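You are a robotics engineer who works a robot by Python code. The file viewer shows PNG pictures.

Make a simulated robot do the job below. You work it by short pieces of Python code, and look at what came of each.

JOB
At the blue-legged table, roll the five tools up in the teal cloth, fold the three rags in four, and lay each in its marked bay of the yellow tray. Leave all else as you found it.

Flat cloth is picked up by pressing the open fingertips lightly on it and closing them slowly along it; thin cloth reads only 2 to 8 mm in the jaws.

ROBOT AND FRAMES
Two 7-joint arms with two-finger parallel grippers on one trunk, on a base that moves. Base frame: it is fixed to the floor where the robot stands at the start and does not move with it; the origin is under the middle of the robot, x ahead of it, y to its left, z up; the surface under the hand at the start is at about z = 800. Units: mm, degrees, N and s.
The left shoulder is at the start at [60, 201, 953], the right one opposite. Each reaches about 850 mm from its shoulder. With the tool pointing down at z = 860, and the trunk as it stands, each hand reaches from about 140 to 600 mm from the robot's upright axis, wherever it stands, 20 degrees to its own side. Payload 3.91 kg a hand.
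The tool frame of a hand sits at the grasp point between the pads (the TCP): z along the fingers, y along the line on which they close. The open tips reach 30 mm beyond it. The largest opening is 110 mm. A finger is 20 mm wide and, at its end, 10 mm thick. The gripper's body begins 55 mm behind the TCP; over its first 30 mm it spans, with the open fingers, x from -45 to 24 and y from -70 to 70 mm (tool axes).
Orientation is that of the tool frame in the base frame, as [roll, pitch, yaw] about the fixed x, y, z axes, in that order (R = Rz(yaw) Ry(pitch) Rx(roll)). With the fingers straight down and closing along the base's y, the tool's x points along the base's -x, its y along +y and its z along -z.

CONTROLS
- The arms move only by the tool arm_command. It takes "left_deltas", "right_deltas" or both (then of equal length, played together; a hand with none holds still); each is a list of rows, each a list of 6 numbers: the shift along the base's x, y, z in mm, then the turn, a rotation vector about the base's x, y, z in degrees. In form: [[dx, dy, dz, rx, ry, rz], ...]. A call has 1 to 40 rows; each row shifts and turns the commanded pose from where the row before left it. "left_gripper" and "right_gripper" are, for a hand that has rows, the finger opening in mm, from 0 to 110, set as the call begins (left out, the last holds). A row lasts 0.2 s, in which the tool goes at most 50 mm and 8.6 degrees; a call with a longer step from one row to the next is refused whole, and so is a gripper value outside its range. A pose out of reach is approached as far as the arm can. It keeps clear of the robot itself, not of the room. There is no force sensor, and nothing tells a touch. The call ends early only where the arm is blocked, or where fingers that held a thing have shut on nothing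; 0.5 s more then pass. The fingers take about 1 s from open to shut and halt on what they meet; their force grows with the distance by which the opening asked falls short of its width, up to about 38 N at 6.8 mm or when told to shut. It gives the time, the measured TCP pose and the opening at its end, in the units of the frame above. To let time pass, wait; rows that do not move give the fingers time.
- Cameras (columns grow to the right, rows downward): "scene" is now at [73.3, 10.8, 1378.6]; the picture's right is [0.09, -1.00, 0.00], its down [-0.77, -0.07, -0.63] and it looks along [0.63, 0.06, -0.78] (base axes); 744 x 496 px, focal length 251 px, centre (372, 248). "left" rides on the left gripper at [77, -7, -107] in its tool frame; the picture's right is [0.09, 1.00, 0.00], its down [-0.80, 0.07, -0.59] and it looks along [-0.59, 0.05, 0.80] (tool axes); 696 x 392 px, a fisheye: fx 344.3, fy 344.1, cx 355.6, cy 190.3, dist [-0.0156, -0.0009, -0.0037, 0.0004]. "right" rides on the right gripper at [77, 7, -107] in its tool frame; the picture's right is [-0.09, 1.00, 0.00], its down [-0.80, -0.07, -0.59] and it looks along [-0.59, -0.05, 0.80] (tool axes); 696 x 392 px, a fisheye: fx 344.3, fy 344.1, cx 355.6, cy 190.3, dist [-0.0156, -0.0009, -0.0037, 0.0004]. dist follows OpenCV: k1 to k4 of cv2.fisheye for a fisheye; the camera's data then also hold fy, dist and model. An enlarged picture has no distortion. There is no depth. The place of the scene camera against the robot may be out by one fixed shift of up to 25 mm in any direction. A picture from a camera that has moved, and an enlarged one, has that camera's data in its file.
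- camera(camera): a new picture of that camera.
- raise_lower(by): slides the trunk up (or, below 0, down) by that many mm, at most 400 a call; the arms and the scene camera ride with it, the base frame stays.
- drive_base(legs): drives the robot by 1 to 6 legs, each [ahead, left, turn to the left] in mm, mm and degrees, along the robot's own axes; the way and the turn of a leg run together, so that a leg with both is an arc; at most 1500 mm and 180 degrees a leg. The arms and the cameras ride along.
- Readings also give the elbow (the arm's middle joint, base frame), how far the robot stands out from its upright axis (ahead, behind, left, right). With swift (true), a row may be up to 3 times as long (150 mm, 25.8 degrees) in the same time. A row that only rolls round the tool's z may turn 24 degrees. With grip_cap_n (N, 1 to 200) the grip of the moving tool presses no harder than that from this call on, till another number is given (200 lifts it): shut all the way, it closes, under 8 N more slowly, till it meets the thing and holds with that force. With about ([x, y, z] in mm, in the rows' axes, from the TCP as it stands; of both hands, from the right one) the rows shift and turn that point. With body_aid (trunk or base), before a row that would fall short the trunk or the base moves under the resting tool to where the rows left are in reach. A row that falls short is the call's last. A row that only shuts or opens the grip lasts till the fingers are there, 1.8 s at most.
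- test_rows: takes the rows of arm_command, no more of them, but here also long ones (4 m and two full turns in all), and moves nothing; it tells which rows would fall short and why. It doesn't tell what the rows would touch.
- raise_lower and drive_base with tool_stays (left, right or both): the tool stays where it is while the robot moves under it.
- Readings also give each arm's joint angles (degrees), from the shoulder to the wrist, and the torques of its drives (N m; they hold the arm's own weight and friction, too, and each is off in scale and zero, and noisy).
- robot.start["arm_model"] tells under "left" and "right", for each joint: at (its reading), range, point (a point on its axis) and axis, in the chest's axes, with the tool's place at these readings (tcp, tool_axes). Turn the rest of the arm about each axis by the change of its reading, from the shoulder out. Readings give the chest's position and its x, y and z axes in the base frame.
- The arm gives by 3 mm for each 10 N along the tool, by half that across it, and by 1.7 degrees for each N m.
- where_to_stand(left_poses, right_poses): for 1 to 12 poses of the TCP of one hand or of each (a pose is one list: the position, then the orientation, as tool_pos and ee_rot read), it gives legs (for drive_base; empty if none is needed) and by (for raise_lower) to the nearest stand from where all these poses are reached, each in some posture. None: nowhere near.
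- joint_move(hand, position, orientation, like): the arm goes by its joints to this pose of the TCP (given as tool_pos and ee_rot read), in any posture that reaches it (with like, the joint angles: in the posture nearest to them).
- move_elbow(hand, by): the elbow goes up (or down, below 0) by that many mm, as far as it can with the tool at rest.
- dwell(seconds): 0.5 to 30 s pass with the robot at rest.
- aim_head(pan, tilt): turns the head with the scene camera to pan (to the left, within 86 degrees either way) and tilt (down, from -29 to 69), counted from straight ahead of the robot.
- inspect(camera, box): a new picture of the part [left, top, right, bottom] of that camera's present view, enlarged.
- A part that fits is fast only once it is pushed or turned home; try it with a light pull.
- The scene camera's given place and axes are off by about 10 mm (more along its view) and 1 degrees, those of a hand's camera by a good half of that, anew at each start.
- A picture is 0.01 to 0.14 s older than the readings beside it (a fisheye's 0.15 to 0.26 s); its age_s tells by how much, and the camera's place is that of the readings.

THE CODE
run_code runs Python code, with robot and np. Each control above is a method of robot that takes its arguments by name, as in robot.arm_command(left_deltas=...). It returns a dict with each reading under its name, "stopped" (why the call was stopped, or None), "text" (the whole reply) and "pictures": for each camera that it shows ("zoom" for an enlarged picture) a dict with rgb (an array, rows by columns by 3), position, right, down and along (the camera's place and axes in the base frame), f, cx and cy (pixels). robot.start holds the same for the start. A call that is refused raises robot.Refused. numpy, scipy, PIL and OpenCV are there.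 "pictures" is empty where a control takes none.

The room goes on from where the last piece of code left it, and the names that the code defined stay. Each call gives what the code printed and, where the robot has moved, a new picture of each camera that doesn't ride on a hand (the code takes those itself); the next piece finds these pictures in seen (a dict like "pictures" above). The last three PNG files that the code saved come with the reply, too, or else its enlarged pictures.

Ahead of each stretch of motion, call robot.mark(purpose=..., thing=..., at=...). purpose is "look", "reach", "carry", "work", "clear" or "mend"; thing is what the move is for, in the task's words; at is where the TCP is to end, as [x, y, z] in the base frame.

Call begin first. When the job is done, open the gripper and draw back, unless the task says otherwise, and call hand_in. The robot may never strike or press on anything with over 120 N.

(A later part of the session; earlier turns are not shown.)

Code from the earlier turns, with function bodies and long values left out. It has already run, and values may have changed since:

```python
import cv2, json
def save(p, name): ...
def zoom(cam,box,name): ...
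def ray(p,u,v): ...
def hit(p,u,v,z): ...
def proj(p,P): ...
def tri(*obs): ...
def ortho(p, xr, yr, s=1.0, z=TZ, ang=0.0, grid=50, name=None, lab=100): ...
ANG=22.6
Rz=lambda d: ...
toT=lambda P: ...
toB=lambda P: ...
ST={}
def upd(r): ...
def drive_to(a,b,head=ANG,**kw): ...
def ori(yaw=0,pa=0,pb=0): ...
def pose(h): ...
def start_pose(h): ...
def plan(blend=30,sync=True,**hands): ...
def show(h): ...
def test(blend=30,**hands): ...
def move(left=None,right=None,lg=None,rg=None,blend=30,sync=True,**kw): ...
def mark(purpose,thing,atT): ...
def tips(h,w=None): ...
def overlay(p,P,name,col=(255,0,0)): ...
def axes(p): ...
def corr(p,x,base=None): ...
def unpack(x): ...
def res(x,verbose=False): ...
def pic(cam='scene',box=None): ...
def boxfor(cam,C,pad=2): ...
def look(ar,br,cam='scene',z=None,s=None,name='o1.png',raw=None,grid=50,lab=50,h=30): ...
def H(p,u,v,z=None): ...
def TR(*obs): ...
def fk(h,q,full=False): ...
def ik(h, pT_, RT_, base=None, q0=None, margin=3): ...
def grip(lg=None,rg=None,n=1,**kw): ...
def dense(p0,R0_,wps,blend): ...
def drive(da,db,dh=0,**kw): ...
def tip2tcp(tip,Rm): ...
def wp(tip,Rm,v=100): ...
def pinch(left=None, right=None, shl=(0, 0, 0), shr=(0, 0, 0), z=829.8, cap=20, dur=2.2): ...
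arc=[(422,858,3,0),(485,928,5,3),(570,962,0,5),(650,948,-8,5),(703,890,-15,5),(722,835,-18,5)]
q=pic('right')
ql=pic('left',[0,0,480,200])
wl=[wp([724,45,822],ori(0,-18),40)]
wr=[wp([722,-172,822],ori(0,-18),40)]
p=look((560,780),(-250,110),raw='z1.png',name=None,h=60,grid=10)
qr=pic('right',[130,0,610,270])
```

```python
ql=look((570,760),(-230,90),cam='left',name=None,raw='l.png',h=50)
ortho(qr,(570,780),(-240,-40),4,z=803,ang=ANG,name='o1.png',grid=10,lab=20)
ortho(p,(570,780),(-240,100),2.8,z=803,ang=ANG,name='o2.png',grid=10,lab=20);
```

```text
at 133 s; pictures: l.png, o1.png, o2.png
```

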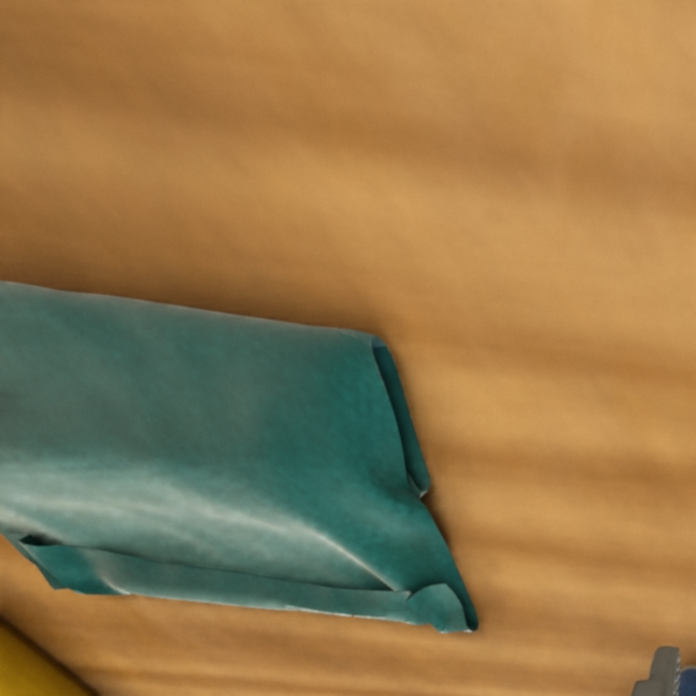

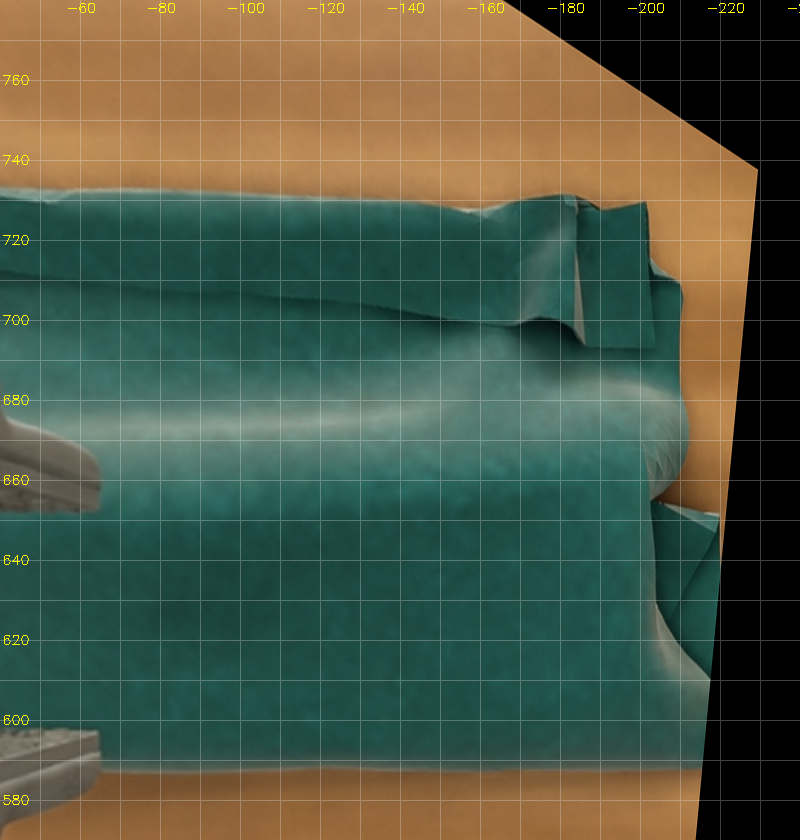

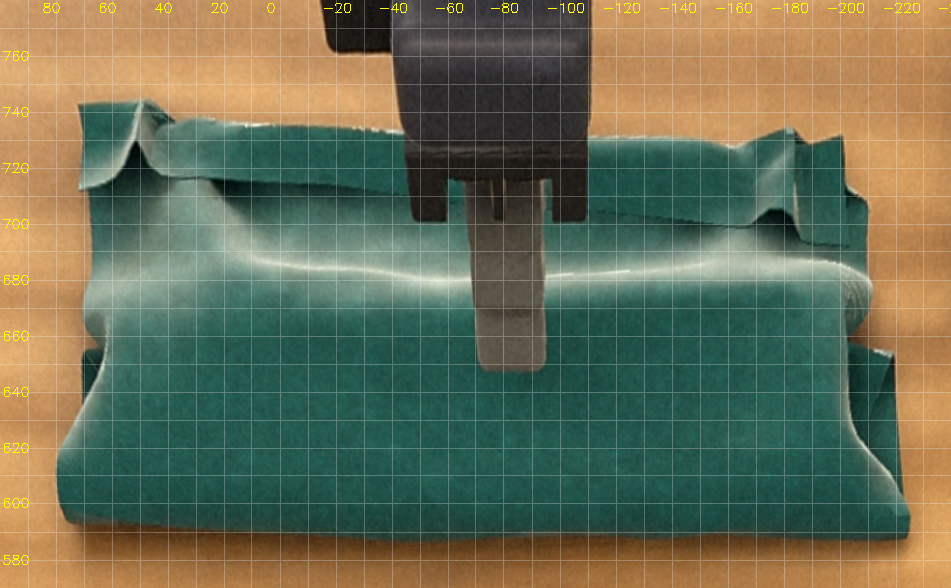

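```python
def sweep(p1,p2,ar,br,zs,s=2,win=(21,21),lo=.8,hi=4):
    out=[]
    for z in zs:
        ims=[]
        for p_ in(p1,p2):
            g=ortho(p_,ar,br,s,z=z,ang=ANG,grid=0).astype(np.float32).mean(2); g=np.log(g+10)
            ims.append(cv2.GaussianBlur(g,(0,0),lo*s)-cv2.GaussianBlur(g,(0,0),hi*s))
        A,B=ims; f=lambda x:cv2.blur(x,win)
        out.append(f(A*B)/np.sqrt(f(A*A)*f(B*B)+1e-12))
    return np.array(out)
ps_=pic('scene',[375,232,425,278]); pr_=look((580,740),(-200,-100),cam='right',name=None,h=45)
zs_=np.arange(798,856,1.5); ar=(580,740)
C=sweep(ps_,pr_,ar,(-190,-112),zs_,s=3,win=(61,21),lo=.6,hi=2.5)
for nm,sl in(('b-112..-150',slice(0,114)),('b-150..-190',slice(114,234))):
    M=C[:,:,sl].mean(2); print(nm,[(int(ar[1]-i/3),float(zs_[M[:,i].argmax()]),round(float(M[:,i].max()),2)) for i in range(15,470,18)])
save(ps_,'z1.png'); save(pr_,'r.png')
```

```text
b-112..-150 [(735, 802.5, 0.63), (729, 804.0, 0.85), (723, 802.5, 0.81), (717, 807.0, 0.83), (711, 834.0, 0.63), (705, 801.0, 0.87), (699, 801.0, 0.74), (693, 799.5, 0.69), (687, 799.5, 0.67), (681, 850.5, 0.22), (675, 816.0, 0.8), (669, 817.5, 0.81), (663, 837.0, 0.19), (657, 835.5, 0.5), (651, 850.5, 0.25), (645, 832.5, 0.58), (639, 829.5, 0.5), (633, 826.5, 0.68), (627, 823.5, 0.65), (621, 822.0, 0.62), (615, 819.0, 0.54), (609, 817.5, 0.56), (603, 817.5, 0.58), (597, 841.5, 0.22), (591, 798.0, 0.63), (585, 798.0, 0.62)]
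b-150..-190 [(735, 804.0, 0.73), (729, 804.0, 0.74), (723, 804.0, 0.78), (717, 805.5, 0.81), (711, 811.5, 0.68), (705, 807.0, 0.45), (699, 811.5, 0.52), (693, 804.0, 0.85), (687, 807.0, 0.57), (681, 807.0, 0.63), (675, 811.5, 0.54), (669, 819.0, 0.42), (663, 835.5, 0.16), (657, 829.5, 0.65), (651, 828.0, 0.46), (645, 828.0, 0.64), (639, 826.5, 0.48), (633, 826.5, 0.65), (627, 825.0, 0.63), (621, 822.0, 0.4), (615, 819.0, 0.41), (609, 820.5, 0.69), (603, 819.0, 0.48), (597, 798.0, 0.57), (591, 799.5, 0.66), (585, 850.5, 0.42)]
at 136 s; pictures: z1.png, r.png
```

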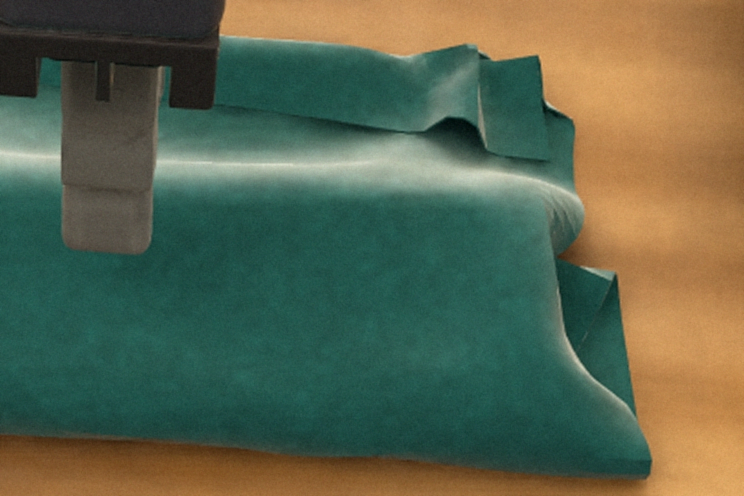

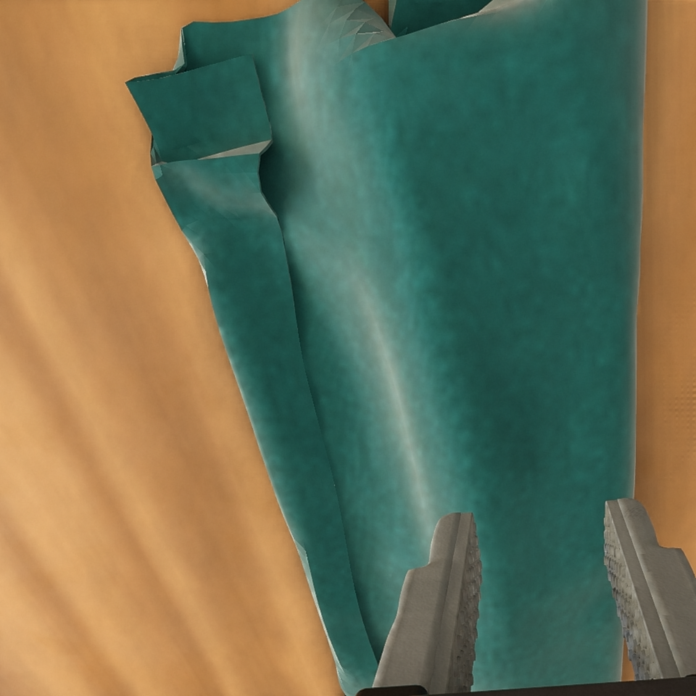

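```python
mark('mend','free end of the teal cloth',[727,47,833])
r=move(left=[([727,47,862],ori(0),200)],right=[([714,-179,862],ori(0),200)],lg=30,rg=30)
q=pic('left',[230,40,510,270]); save(q,'l.png'); q2=pic('right',[230,40,510,270]); save(q2,'r.png')
p=look((680,760),(-230,90),raw='z1.png',name=None,h=30)
```

```text
left T [727.7  46.9 861.7] z [-0.  0. -1.] y [0. 1. 0.] w 30.8 q [-12, 48, -6, 66, -16, 69, 14]
right T [ 713.  -180.9  860.4] z [-0.   -0.01 -1.  ] y [ 0.    1.   -0.01] w 30.0 q [-41, 61, -48, 66, 22, 70, 2]
at 139 s; pictures: scene, l.png, r.png, z1.png
```

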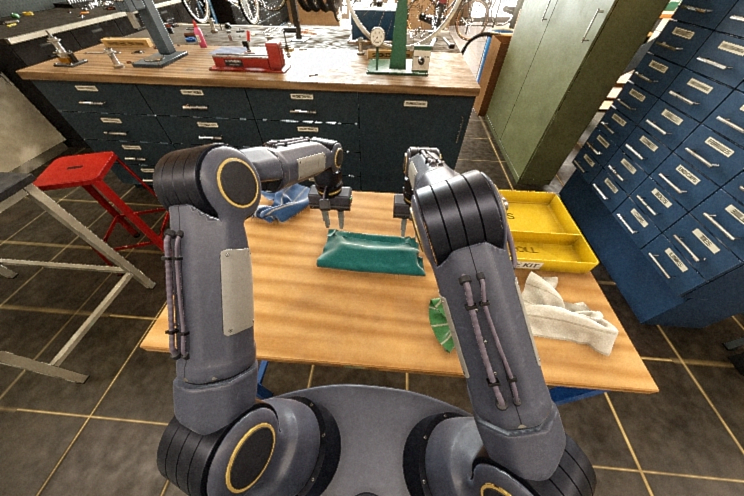

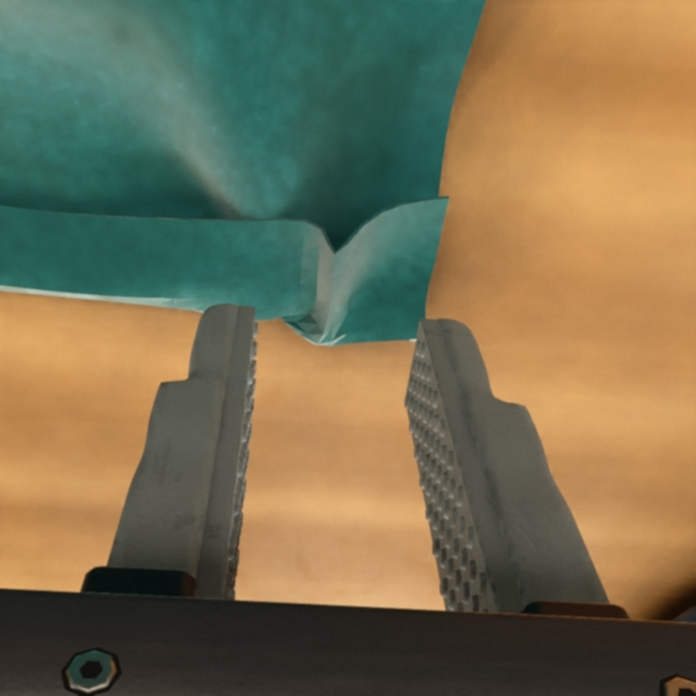

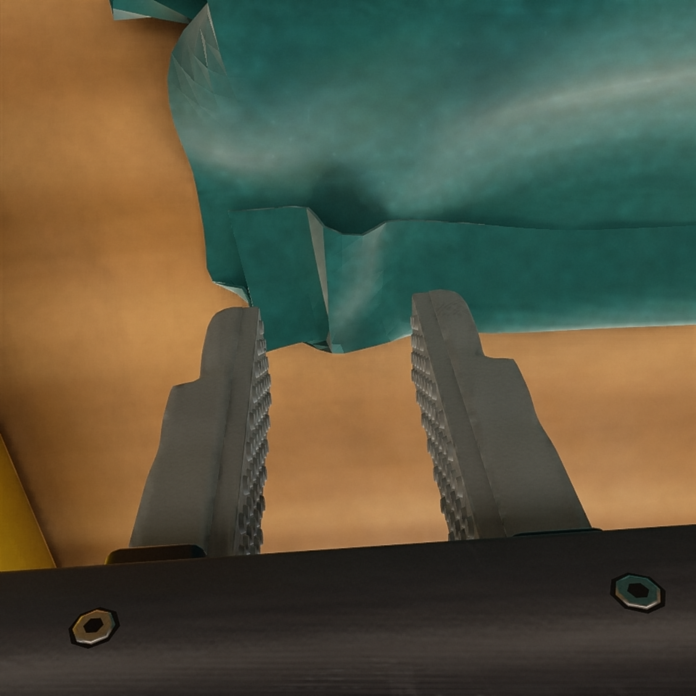

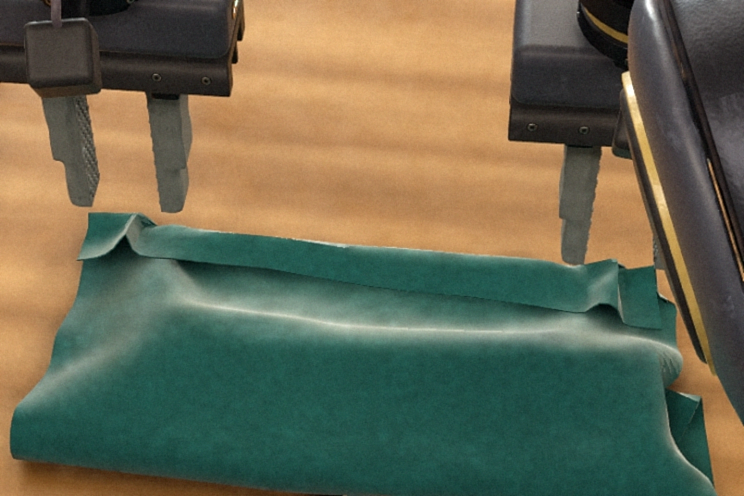

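```python
print(TR((q,336,250),(p,129,234)),TR((q2,355,234),(p,605,303)))
print(H(q,447,198,804),H(q,325,343,808),H(q2,235,210,804),H(q2,335,350,808))
r=move(left=[([721,47,832.5],None,50)],right=[([706,-179,832.5],None,50)])
grip(lg=0,rg=0,grip_cap_n=18)
q=pic('left',[230,40,510,270]); save(q,'l.png'); q2=pic('right',[230,40,510,270]); save(q2,'r.png')
```

```text
(array([709.7,  45.6, 821.9]), [0.5, 0.5]) (array([ 696.3, -175.6,  812.1]), [0.6, 0.6])
[703.5  69.6 804. ] [737.9  46.6 808. ] [ 691.6 -201.4  804. ] [ 727.1 -181.4  808. ]
left T [722.   46.8 832.3] z [-0. -0. -1.] y [ 0.  1. -0.] w 29.7 q [-11, 50, -7, 70, -16, 64, 14]
right T [ 705.  -180.3  831.9] z [-0.   -0.01 -1.  ] y [-0.    1.   -0.01] w 30.0 q [-41, 62, -47, 70, 22, 65, 1]
t 144.1 w 2.2 2.4
at 145 s; pictures: scene, l.png, r.png
```

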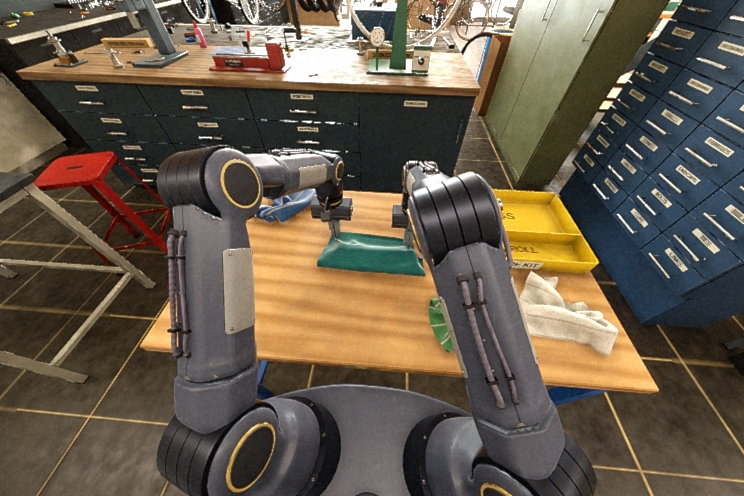

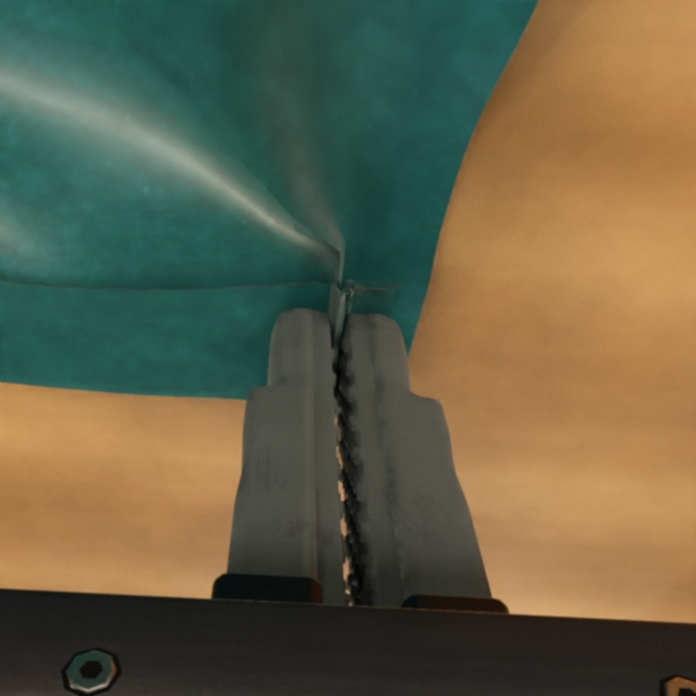

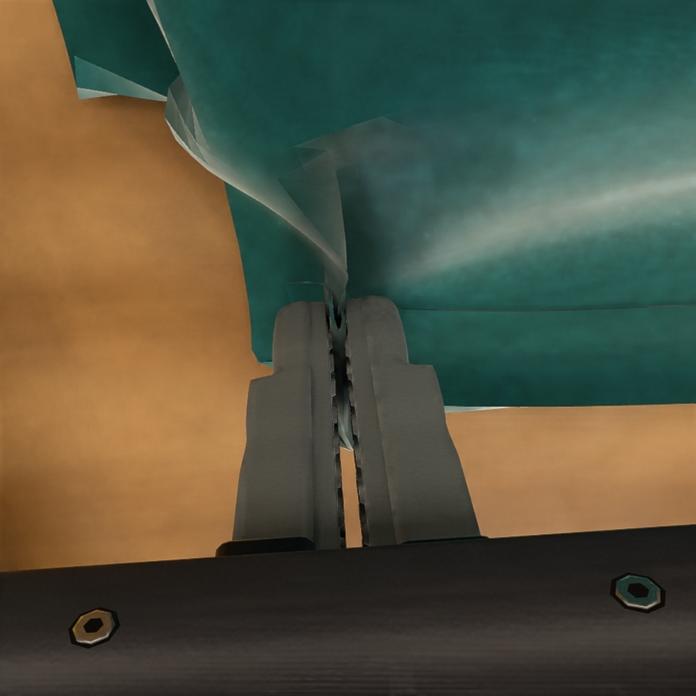

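```python
arc=[(712,840,0),(680,900,3),(625,938,5)]
wl=[wp([a,45,z],ori(0,t),110) for a,z,t in arc]; wr=[wp([a-8,-177,z-(8 if z>850 else 0)],ori(0,t),110) for a,z,t in arc]
mark('work','roll the tools tighter in the teal cloth',wl[-1][0])
r=move(left=wl,right=wr,blend=30)
p=look((560,700),(-250,110),raw='z1.png',name=None,h=140,grid=10)
ql=pic('left',[60,0,520,270]); save(ql,'l.png'); qr=pic('right',[200,0,660,270]); save(qr,'r.png')
```

```text
left T [623.1  44.4 967.4] z [ 0.08 -0.   -1.  ] y [0. 1. 0.] w 2.4 q [-21, 24, -7, 88, -19, 69, 21]
right T [ 613.4 -178.1  958.3] z [ 0.08  0.   -1.  ] y [-0.01  1.   -0.  ] w 2.4 q [-62, 42, -57, 87, 15, 68, 6]
at 147 s; pictures: scene, z1.png, l.png, r.png
```

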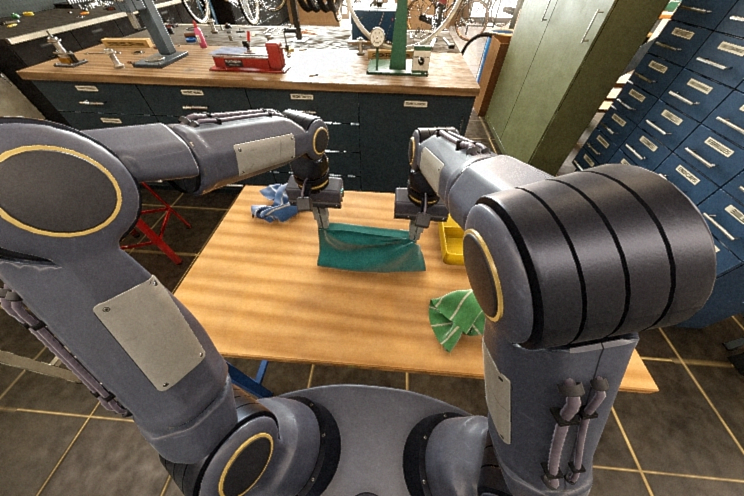

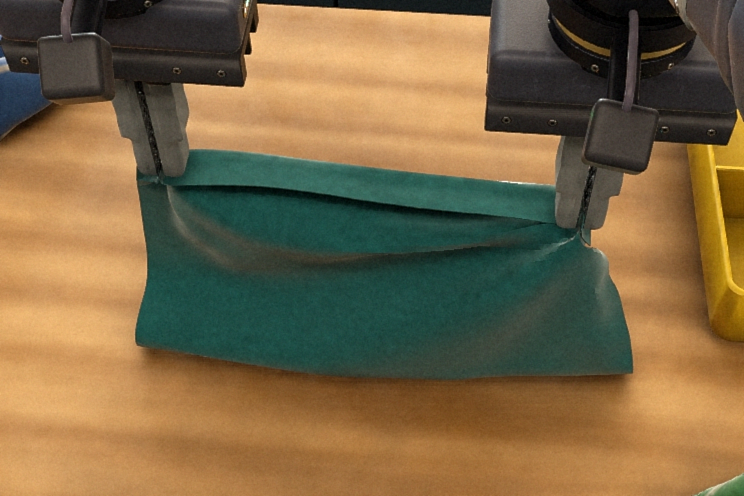

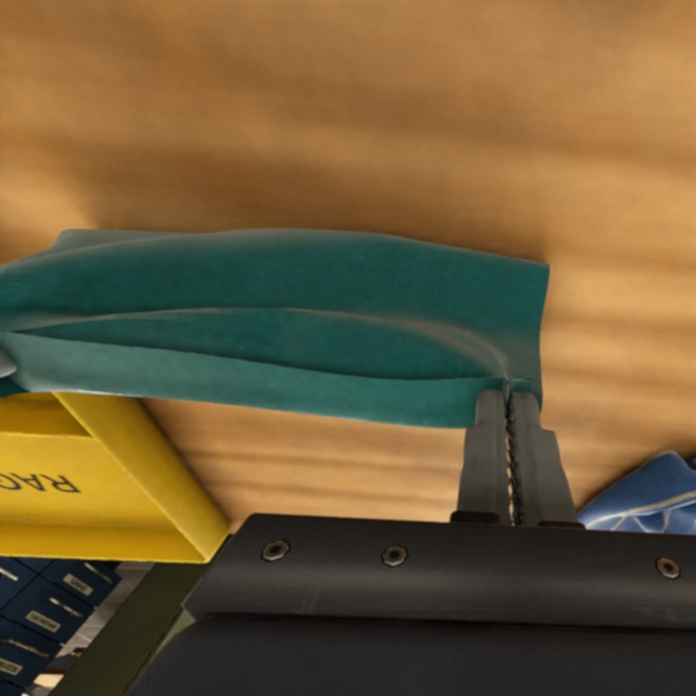

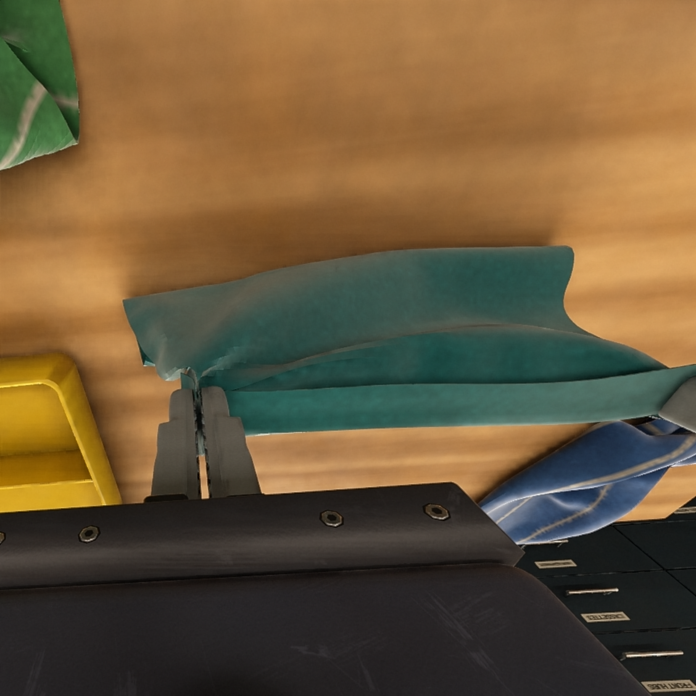

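```python
print([H(p,u,v,806).tolist() for u,v in((137,345),(250,363),(330,375),(450,379),(632,374))])
wl=[wp([640,46,978],ori(0,3),30)]; wr=[wp([634,-178,969],ori(0,3),30)]
r=move(left=wl,right=wr)
p=look((560,700),(-250,110),raw='z1.png',name=None,h=170,grid=10)
ql=pic('left',[60,0,520,270]); save(ql,'l.png'); qr=pic('right',[200,0,660,270]); save(qr,'r.png')
```

```text
[[595.9, 74.4, 806.0], [588.9, 3.9, 806.0], [584.5, -45.1, 806.0], [588.0, -116.7, 806.0], [601.4, -225.2, 806.0]]
left T [ 638.7   44.7 1007.7] z [ 0.05 -0.01 -1.  ] y [ 0.    1.   -0.01] w 2.4 q [-21, 26, -6, 78, -18, 79, 19]
right T [ 630.7 -178.3  997.8] z [ 0.06  0.   -1.  ] y [-0.  1.  0.] w 2.4 q [-59, 42, -56, 77, 14, 77, 7]
at 151 s; pictures: scene, z1.png, l.png, r.png
```

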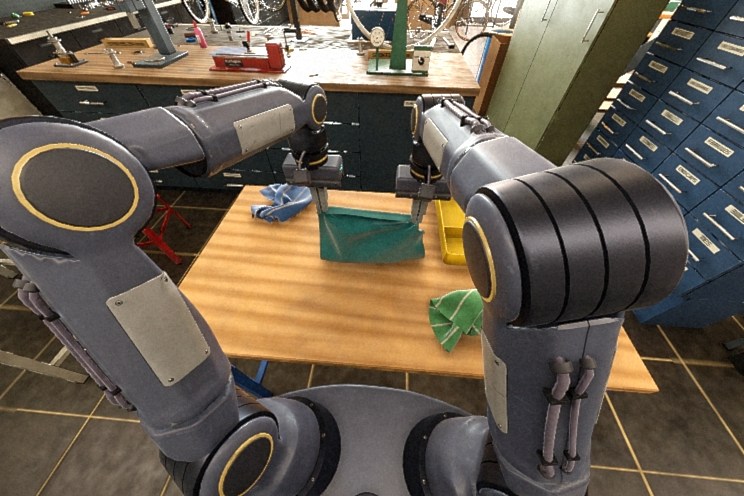

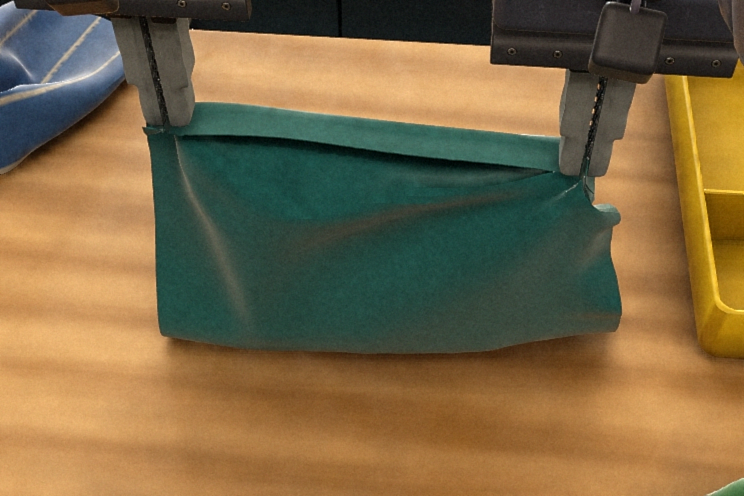

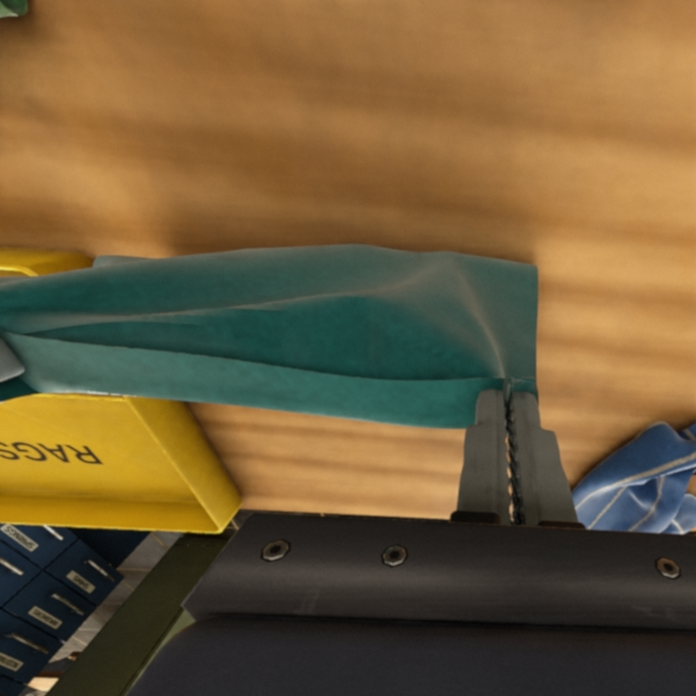

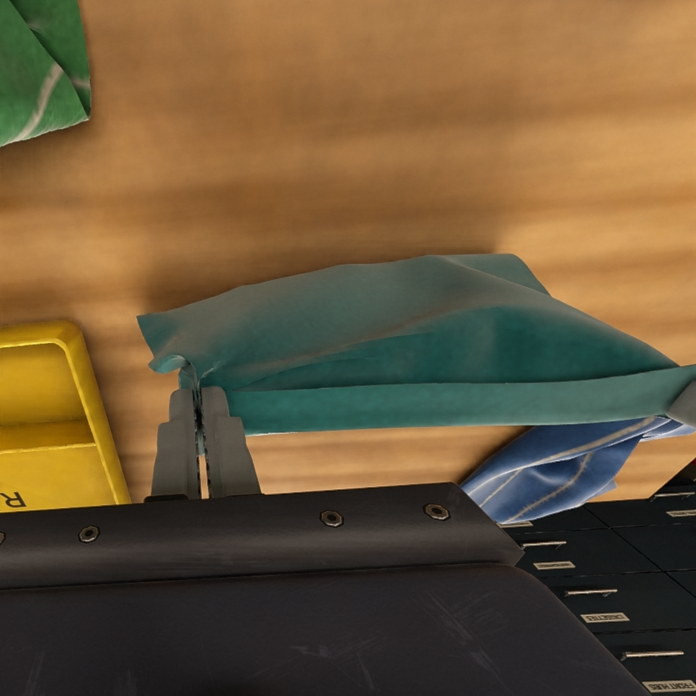

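```python
print([H(p,u,v,810).tolist() for u,v in((163,336),(250,350),(350,353),(470,352),(615,331))])
print(TR((p,162,335),(ql,537,266)),TR((p,620,325),(qr,137,316)))
```

```text
[[613.3, 68.5, 810.0], [607.2, 11.1, 810.0], [610.6, -52.5, 810.0], [618.2, -128.4, 810.0], [643.5, -221.4, 810.0]]
(array([616.1,  69.8, 807.3]), [0.4, 0.4]) (array([ 627.3, -219.4,  837. ]), [0.2, 0.2])
at 151 s; pictures: none, as the robot has not moved
```

```python
arc=[(690,950,-3),(735,890,-8),(752,828,-10)]
wl=[wp([a,45,z],ori(0,t),110) for a,z,t in arc]; wr=[wp([a-5,-177,z-(8 if z>850 else 0)],ori(0,t),110) for a,z,t in arc]
r=move(left=wl,right=wr,blend=30)
p=look((580,780),(-250,110),raw='z1.png',name='o1.png',h=40,grid=10,lab=20,z=803)
ql=pic('left',[60,0,520,270]); save(ql,'l.png'); qr=pic('right',[200,0,660,270])
```

```text
left T [758.   44.5 856.9] z [-0.17 -0.   -0.99] y [ 0.    1.   -0.01] w 2.4 q [-10, 61, -6, 43, -13, 88, 10]
right T [ 751.2 -177.5  856.4] z [-0.17 -0.   -0.98] y [-0.  1.  0.] w 2.4 q [-29, 72, -45, 38, 24, 92, 5]
at 157 s; pictures: scene, z1.png, o1.png, l.png
```

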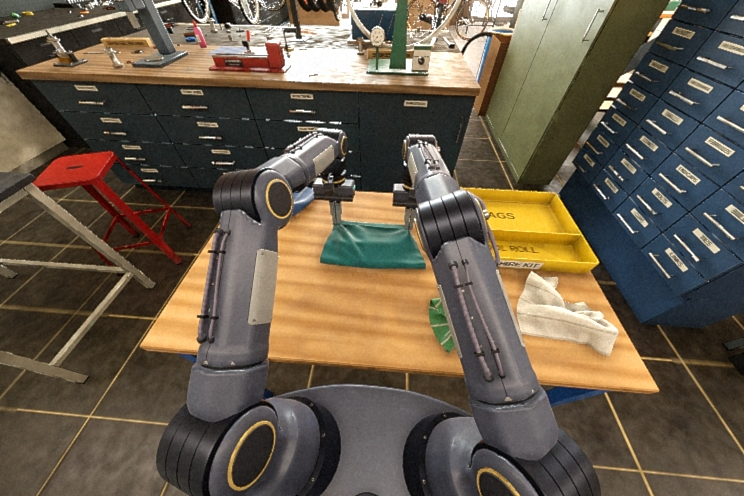

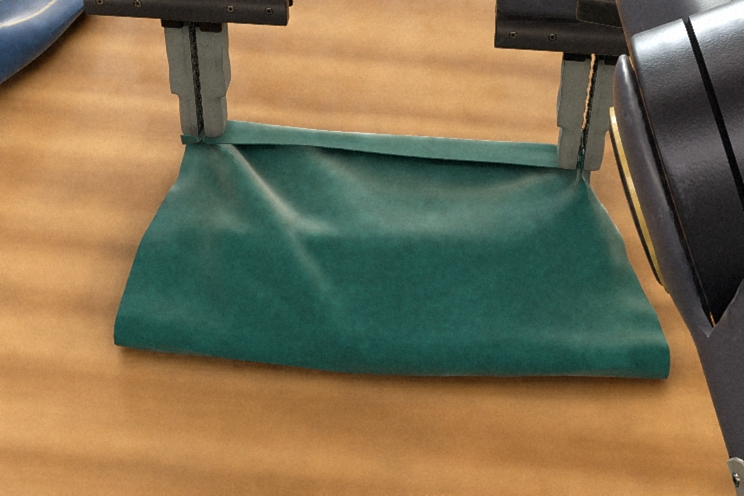

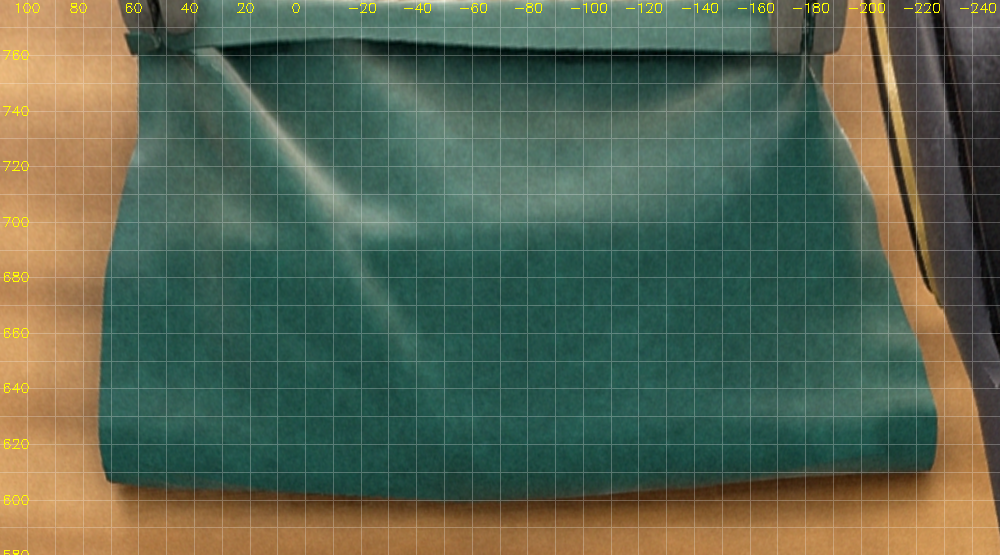

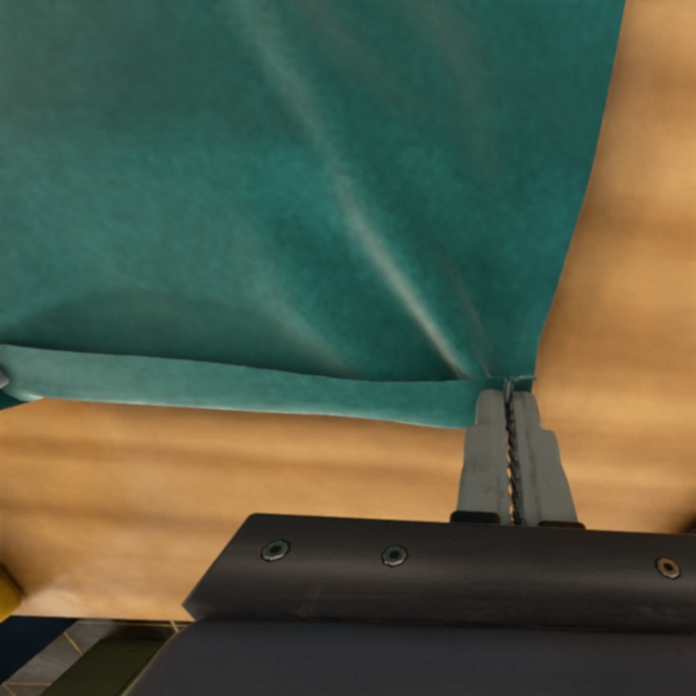

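```python
wl=[wp([757,46,812],ori(0,-10),40)]; wr=[wp([751,-178,812],ori(0,-10),40)]
r=move(left=wl,right=wr)
grip(lg=34,rg=34)
mark('reach','tool roll',[642,-85,890])
r=move(left=[([765,48,890],ori(0,-8),120),([720,240,930],ori(0),220)],right=[([758,-178,890],ori(5,-8),120),([643,-85,895],ori(90),220)])
p=look((580,800),(-250,110),raw='z1.png',name=None,h=40,grid=10)
ps_=pic('scene',[375,226,428,274]); pr_=look((590,770),(-200,-100),cam='right',name=None,h=45)
ar=(590,770); C=sweep(ps_,pr_,ar,(-190,-112),zs_,s=3,win=(61,21),lo=.6,hi=2.5)
for nm,sl in(('b-112..-150',slice(0,114)),):
    M=C[:,:,sl].mean(2); print(nm,[(int(ar[1]-i/3),float(zs_[M[:,i].argmax()]),round(float(M[:,i].max()),2)) for i in range(15,530,18)])
qr=pic('right',[130,0,610,270]); save(qr,'r.png'); ql=look((590,790),(-230,90),cam='left',name=None,raw='l.png',h=50)
```

```text
left T [762.9  44.5 841. ] z [-0.17 -0.   -0.98] y [-0.  1. -0.] w 2.4 q [-9, 63, -6, 41, -13, 88, 10]
right T [ 755.4 -178.5  840.4] z [-0.17  0.   -0.98] y [-0.  1.  0.] w 2.4 q [-28, 73, -45, 38, 24, 90, 5]
t 159.2 w 34.3 34.6
left T [720.8 239.9 929.1] z [-0.01 -0.   -1.  ] y [ 0.  1. -0.] w 34.3 q [5, 40, -8, 56, -15, 81, -8]
right T [642.  -85.5 894. ] z [ 0.   -0.01 -1.  ] y [-1. -0. -0.] w 34.6 q [-49, 52, -32, 74, 7, 68, -68]
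b-112..-150 [(765, 804.0, 0.86), (759, 804.0, 0.89), (753, 810.0, 0.66), (747, 801.0, 0.63), (741, 799.5, 0.77), (735, 801.0, 0.92), (729, 801.0, 0.73), (723, 805.5, 0.79), (717, 802.5, 0.69), (711, 852.0, 0.65), (705, 808.5, 0.59), (699, 813.0, 0.53), (693, 843.0, 0.6), (687, 825.0, 0.77), (681, 853.5, 0.77), (675, 855.0, 0.7), (669, 828.0, 0.7), (663, 826.5, 0.73), (657, 825.0, 0.66), (651, 825.0, 0.65), (645, 823.5, 0.64), (639, 822.0, 0.65), (633, 820.5, 0.54), (627, 820.5, 0.58), (621, 819.0, 0.66), (615, 804.0, 0.33), (609, 798.0, 0.53), (603, 841.5, 0.36), (597, 805.5, 0.66)]
at 163 s; pictures: scene, z1.png, r.png, l.png
```

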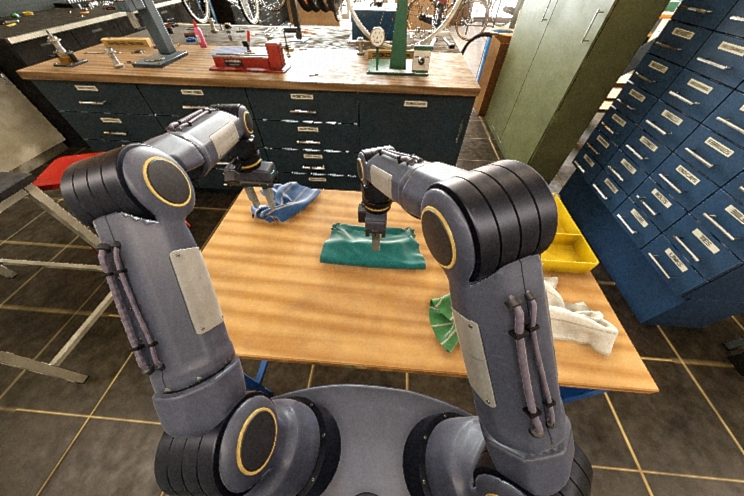

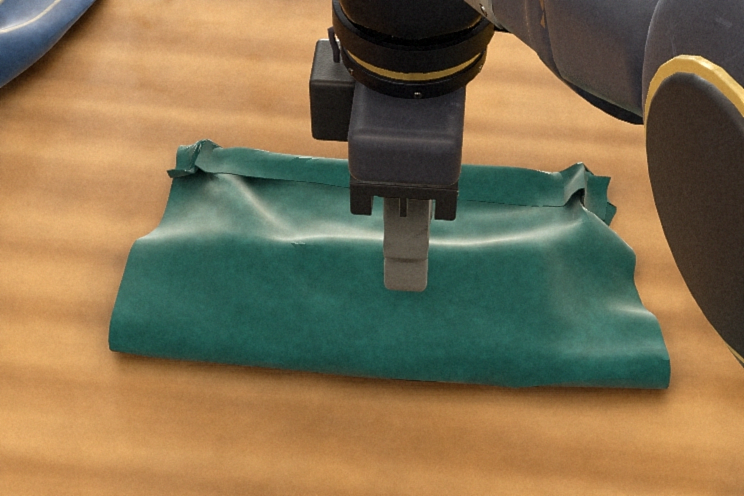

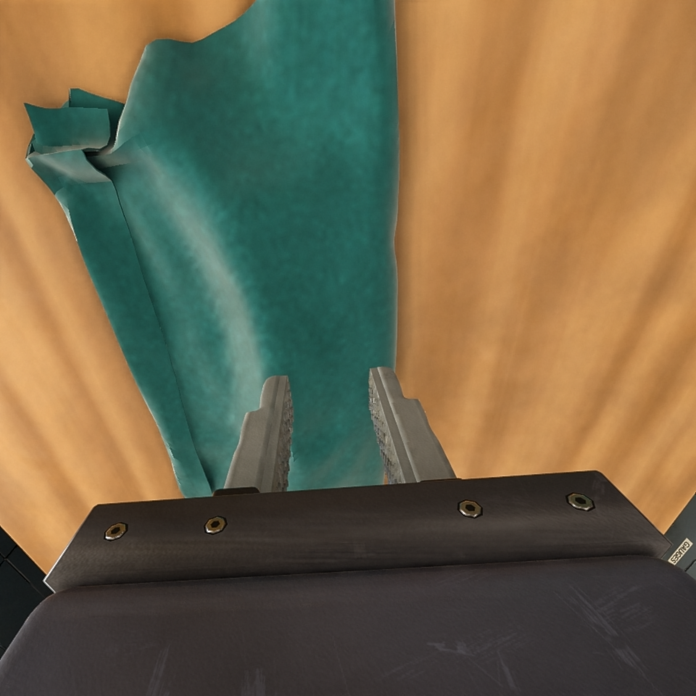

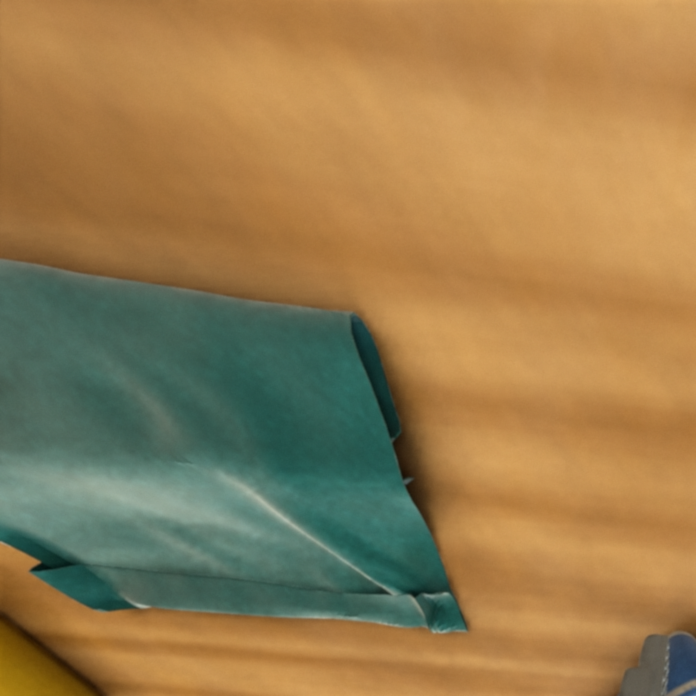

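```python
print(TR((p,580,165),(qr,30,155)), TR((p,203,141),(ql,432,631)), H(ql,410,480,803))
mark('mend','free end of the teal cloth',[755,47,835])
r=move(left=[([757,46,862],ori(0,-8),200)],right=[([749,-179,862],ori(0,-8),200)],lg=32,rg=32)
q=pic('left',[230,40,510,270]); save(q,'l.png'); q2=pic('right',[230,40,510,270]); save(q2,'r.png')
```

```text
(array([ 763.5, -181.4,  810.4]), [1.4, 1.4]) (array([762.6,  47.2, 812.2]), [1.2, 1.2]) [670.9  64.3 803. ]
left T [757.9  45.4 860.9] z [-0.14 -0.   -0.99] y [-0.  1. -0.] w 31.3 q [-10, 60, -7, 45, -13, 86, 10]
right T [ 749.1 -180.7  860.7] z [-0.14 -0.   -0.99] y [-0.  1. -0.] w 31.6 q [-31, 70, -48, 42, 26, 89, 3]
at 166 s; pictures: scene, l.png, r.png
```

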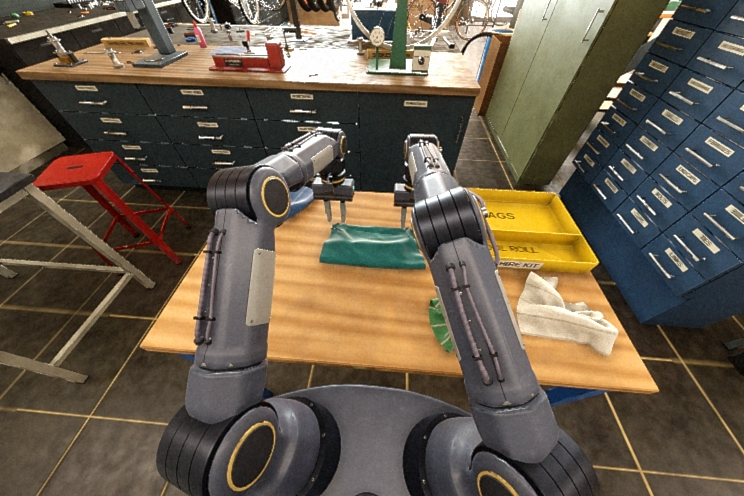

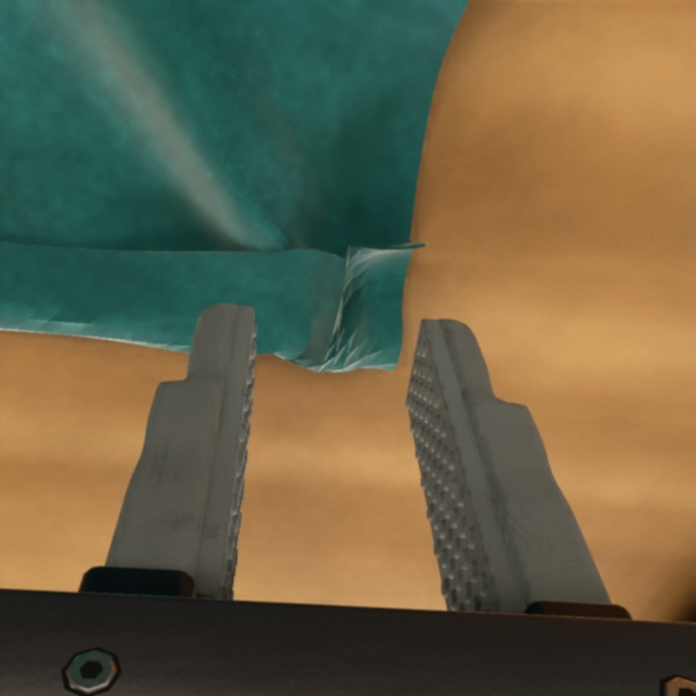

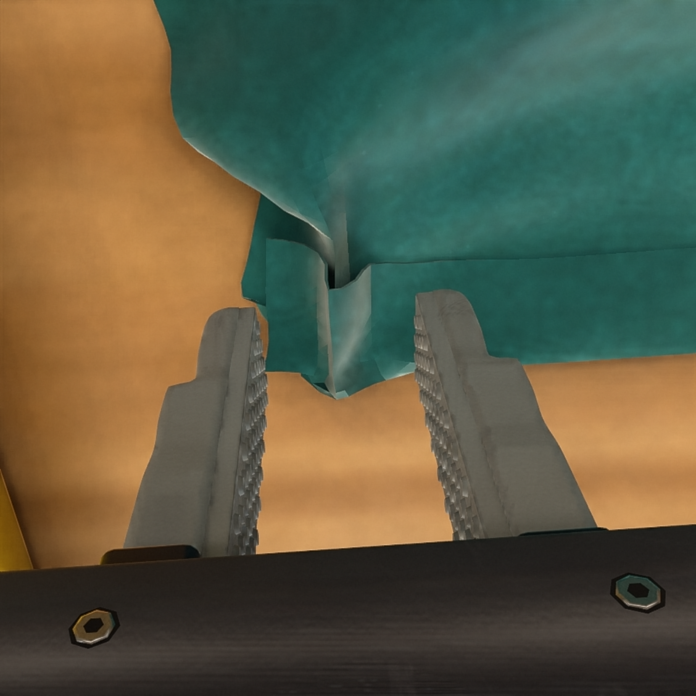

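```python
print(H(q,325,370,808),H(q2,338,396,810))
r=move(left=[wp([766,45,802.5],ori(0,-8),50)],right=[wp([762,-178,802.5],ori(0,-8),50)])
grip(lg=0,rg=0,grip_cap_n=14)
if min(ST['left_grip_width'],ST['right_grip_width'])>1.2:
    arc=[(750,850,-5),(690,935,0),(600,968,8),(510,940,12),(455,875,14),(436,815,14)]
    wl=[wp([a,46,z],ori(0,t),140) for a,z,t in arc]; wr=[wp([a-2,-178,z],ori(0,t),140) for a,z,t in arc]
    test(left=wl,right=wr,blend=40)
    mark('mend','open the teal cloth',wl[-1][0])
    r=move(left=wl,right=wr,blend=40)
p=look((420,760),(-250,110),raw='z1.png',name=None,h=40,grid=10)
q=pic('left'); save(q,'l.png'); q2=pic('right'); save(q2,'r.png')
```

```text
[766.7  45.7 808. ] [ 767.  -181.4  810. ]
left T [770.9  44.9 831.8] z [-0.14 -0.   -0.99] y [-0.  1. -0.] w 31.3 q [-9, 64, -7, 42, -13, 85, 9]
right T [ 766.  -179.4  831.7] z [-0.14 -0.   -0.99] y [-0.  1. -0.] w 31.6 q [-27, 75, -47, 36, 26, 89, 4]
t 169.7 w 2.2 2.7
19 rows: every row is in reach
left T [429.9  44.2 844.2] z [ 0.24 -0.   -0.97] y [ 0.  1. -0.] w 2.2 q [-28, 6, -7, 142, -44, 33, 57]
right T [ 426.7 -178.8  842.9] z [ 0.24  0.   -0.97] y [-0.  1.  0.] w 2.7 q [-94, 34, -64, 136, 14, 27, 20]
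at 174 s; pictures: scene, z1.png, l.png, r.png
```

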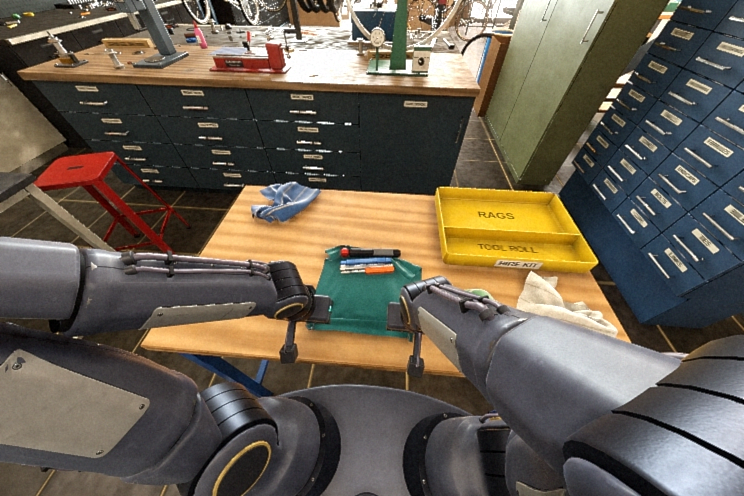

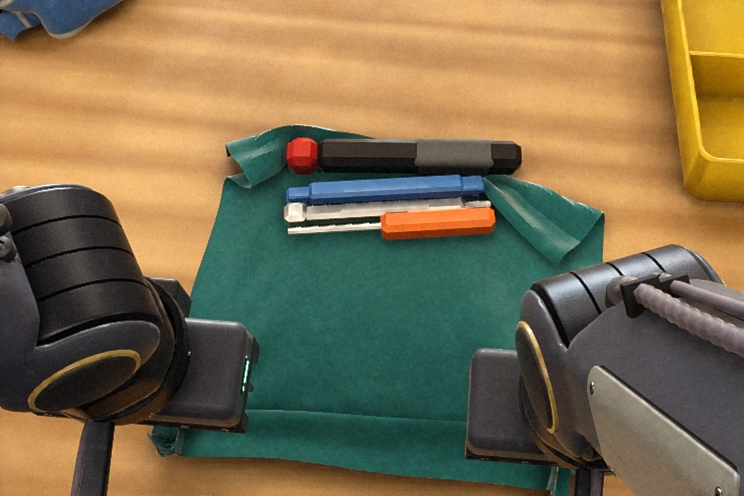

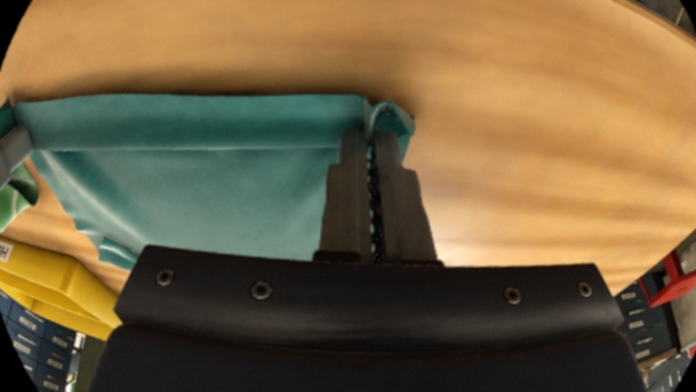

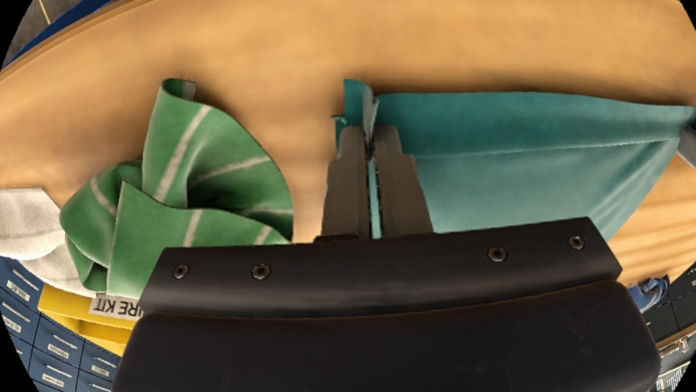

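```python
r=move(left=[wp([428,47,806],ori(0,8),40)],right=[wp([426,-179,806],ori(0,8),40)])
grip(lg=24,rg=24)
r=move(left=[wp([420,36,822],ori(0,0),50)],right=[wp([418,-168,822],ori(0,0),50)])
q=look((370,470),(-60,110),cam='left',name=None,raw='l.png',h=10); q2=look((370,470),(-240,-70),cam='right',name=None,raw='r.png',h=10)
p=look((590,740),(-250,110),raw='z1.png',name=None,h=30,grid=10)
```

```text
left T [424.9  45.1 835.8] z [ 0.14 -0.01 -0.99] y [-0.    1.   -0.01] w 2.2 q [-26, 8, -7, 140, -37, 35, 49]
right T [ 421.6 -179.6  835.6] z [ 0.14  0.01 -0.99] y [-0.    1.    0.01] w 2.7 q [-88, 34, -60, 134, 15, 31, 18]
t 180.4 w 24.3 23.8
left T [420.3  35.4 851.6] z [-0.   -0.01 -1.  ] y [-0.    1.   -0.01] w 24.3 q [-25, 10, -4, 134, -25, 46, 40]
right T [ 417.6 -169.6  850.8] z [ 0.   -0.01 -1.  ] y [-0.    1.   -0.01] w 23.8 q [-86, 34, -58, 128, 15, 44, 18]
at 182 s; pictures: scene, l.png, r.png, z1.png
```

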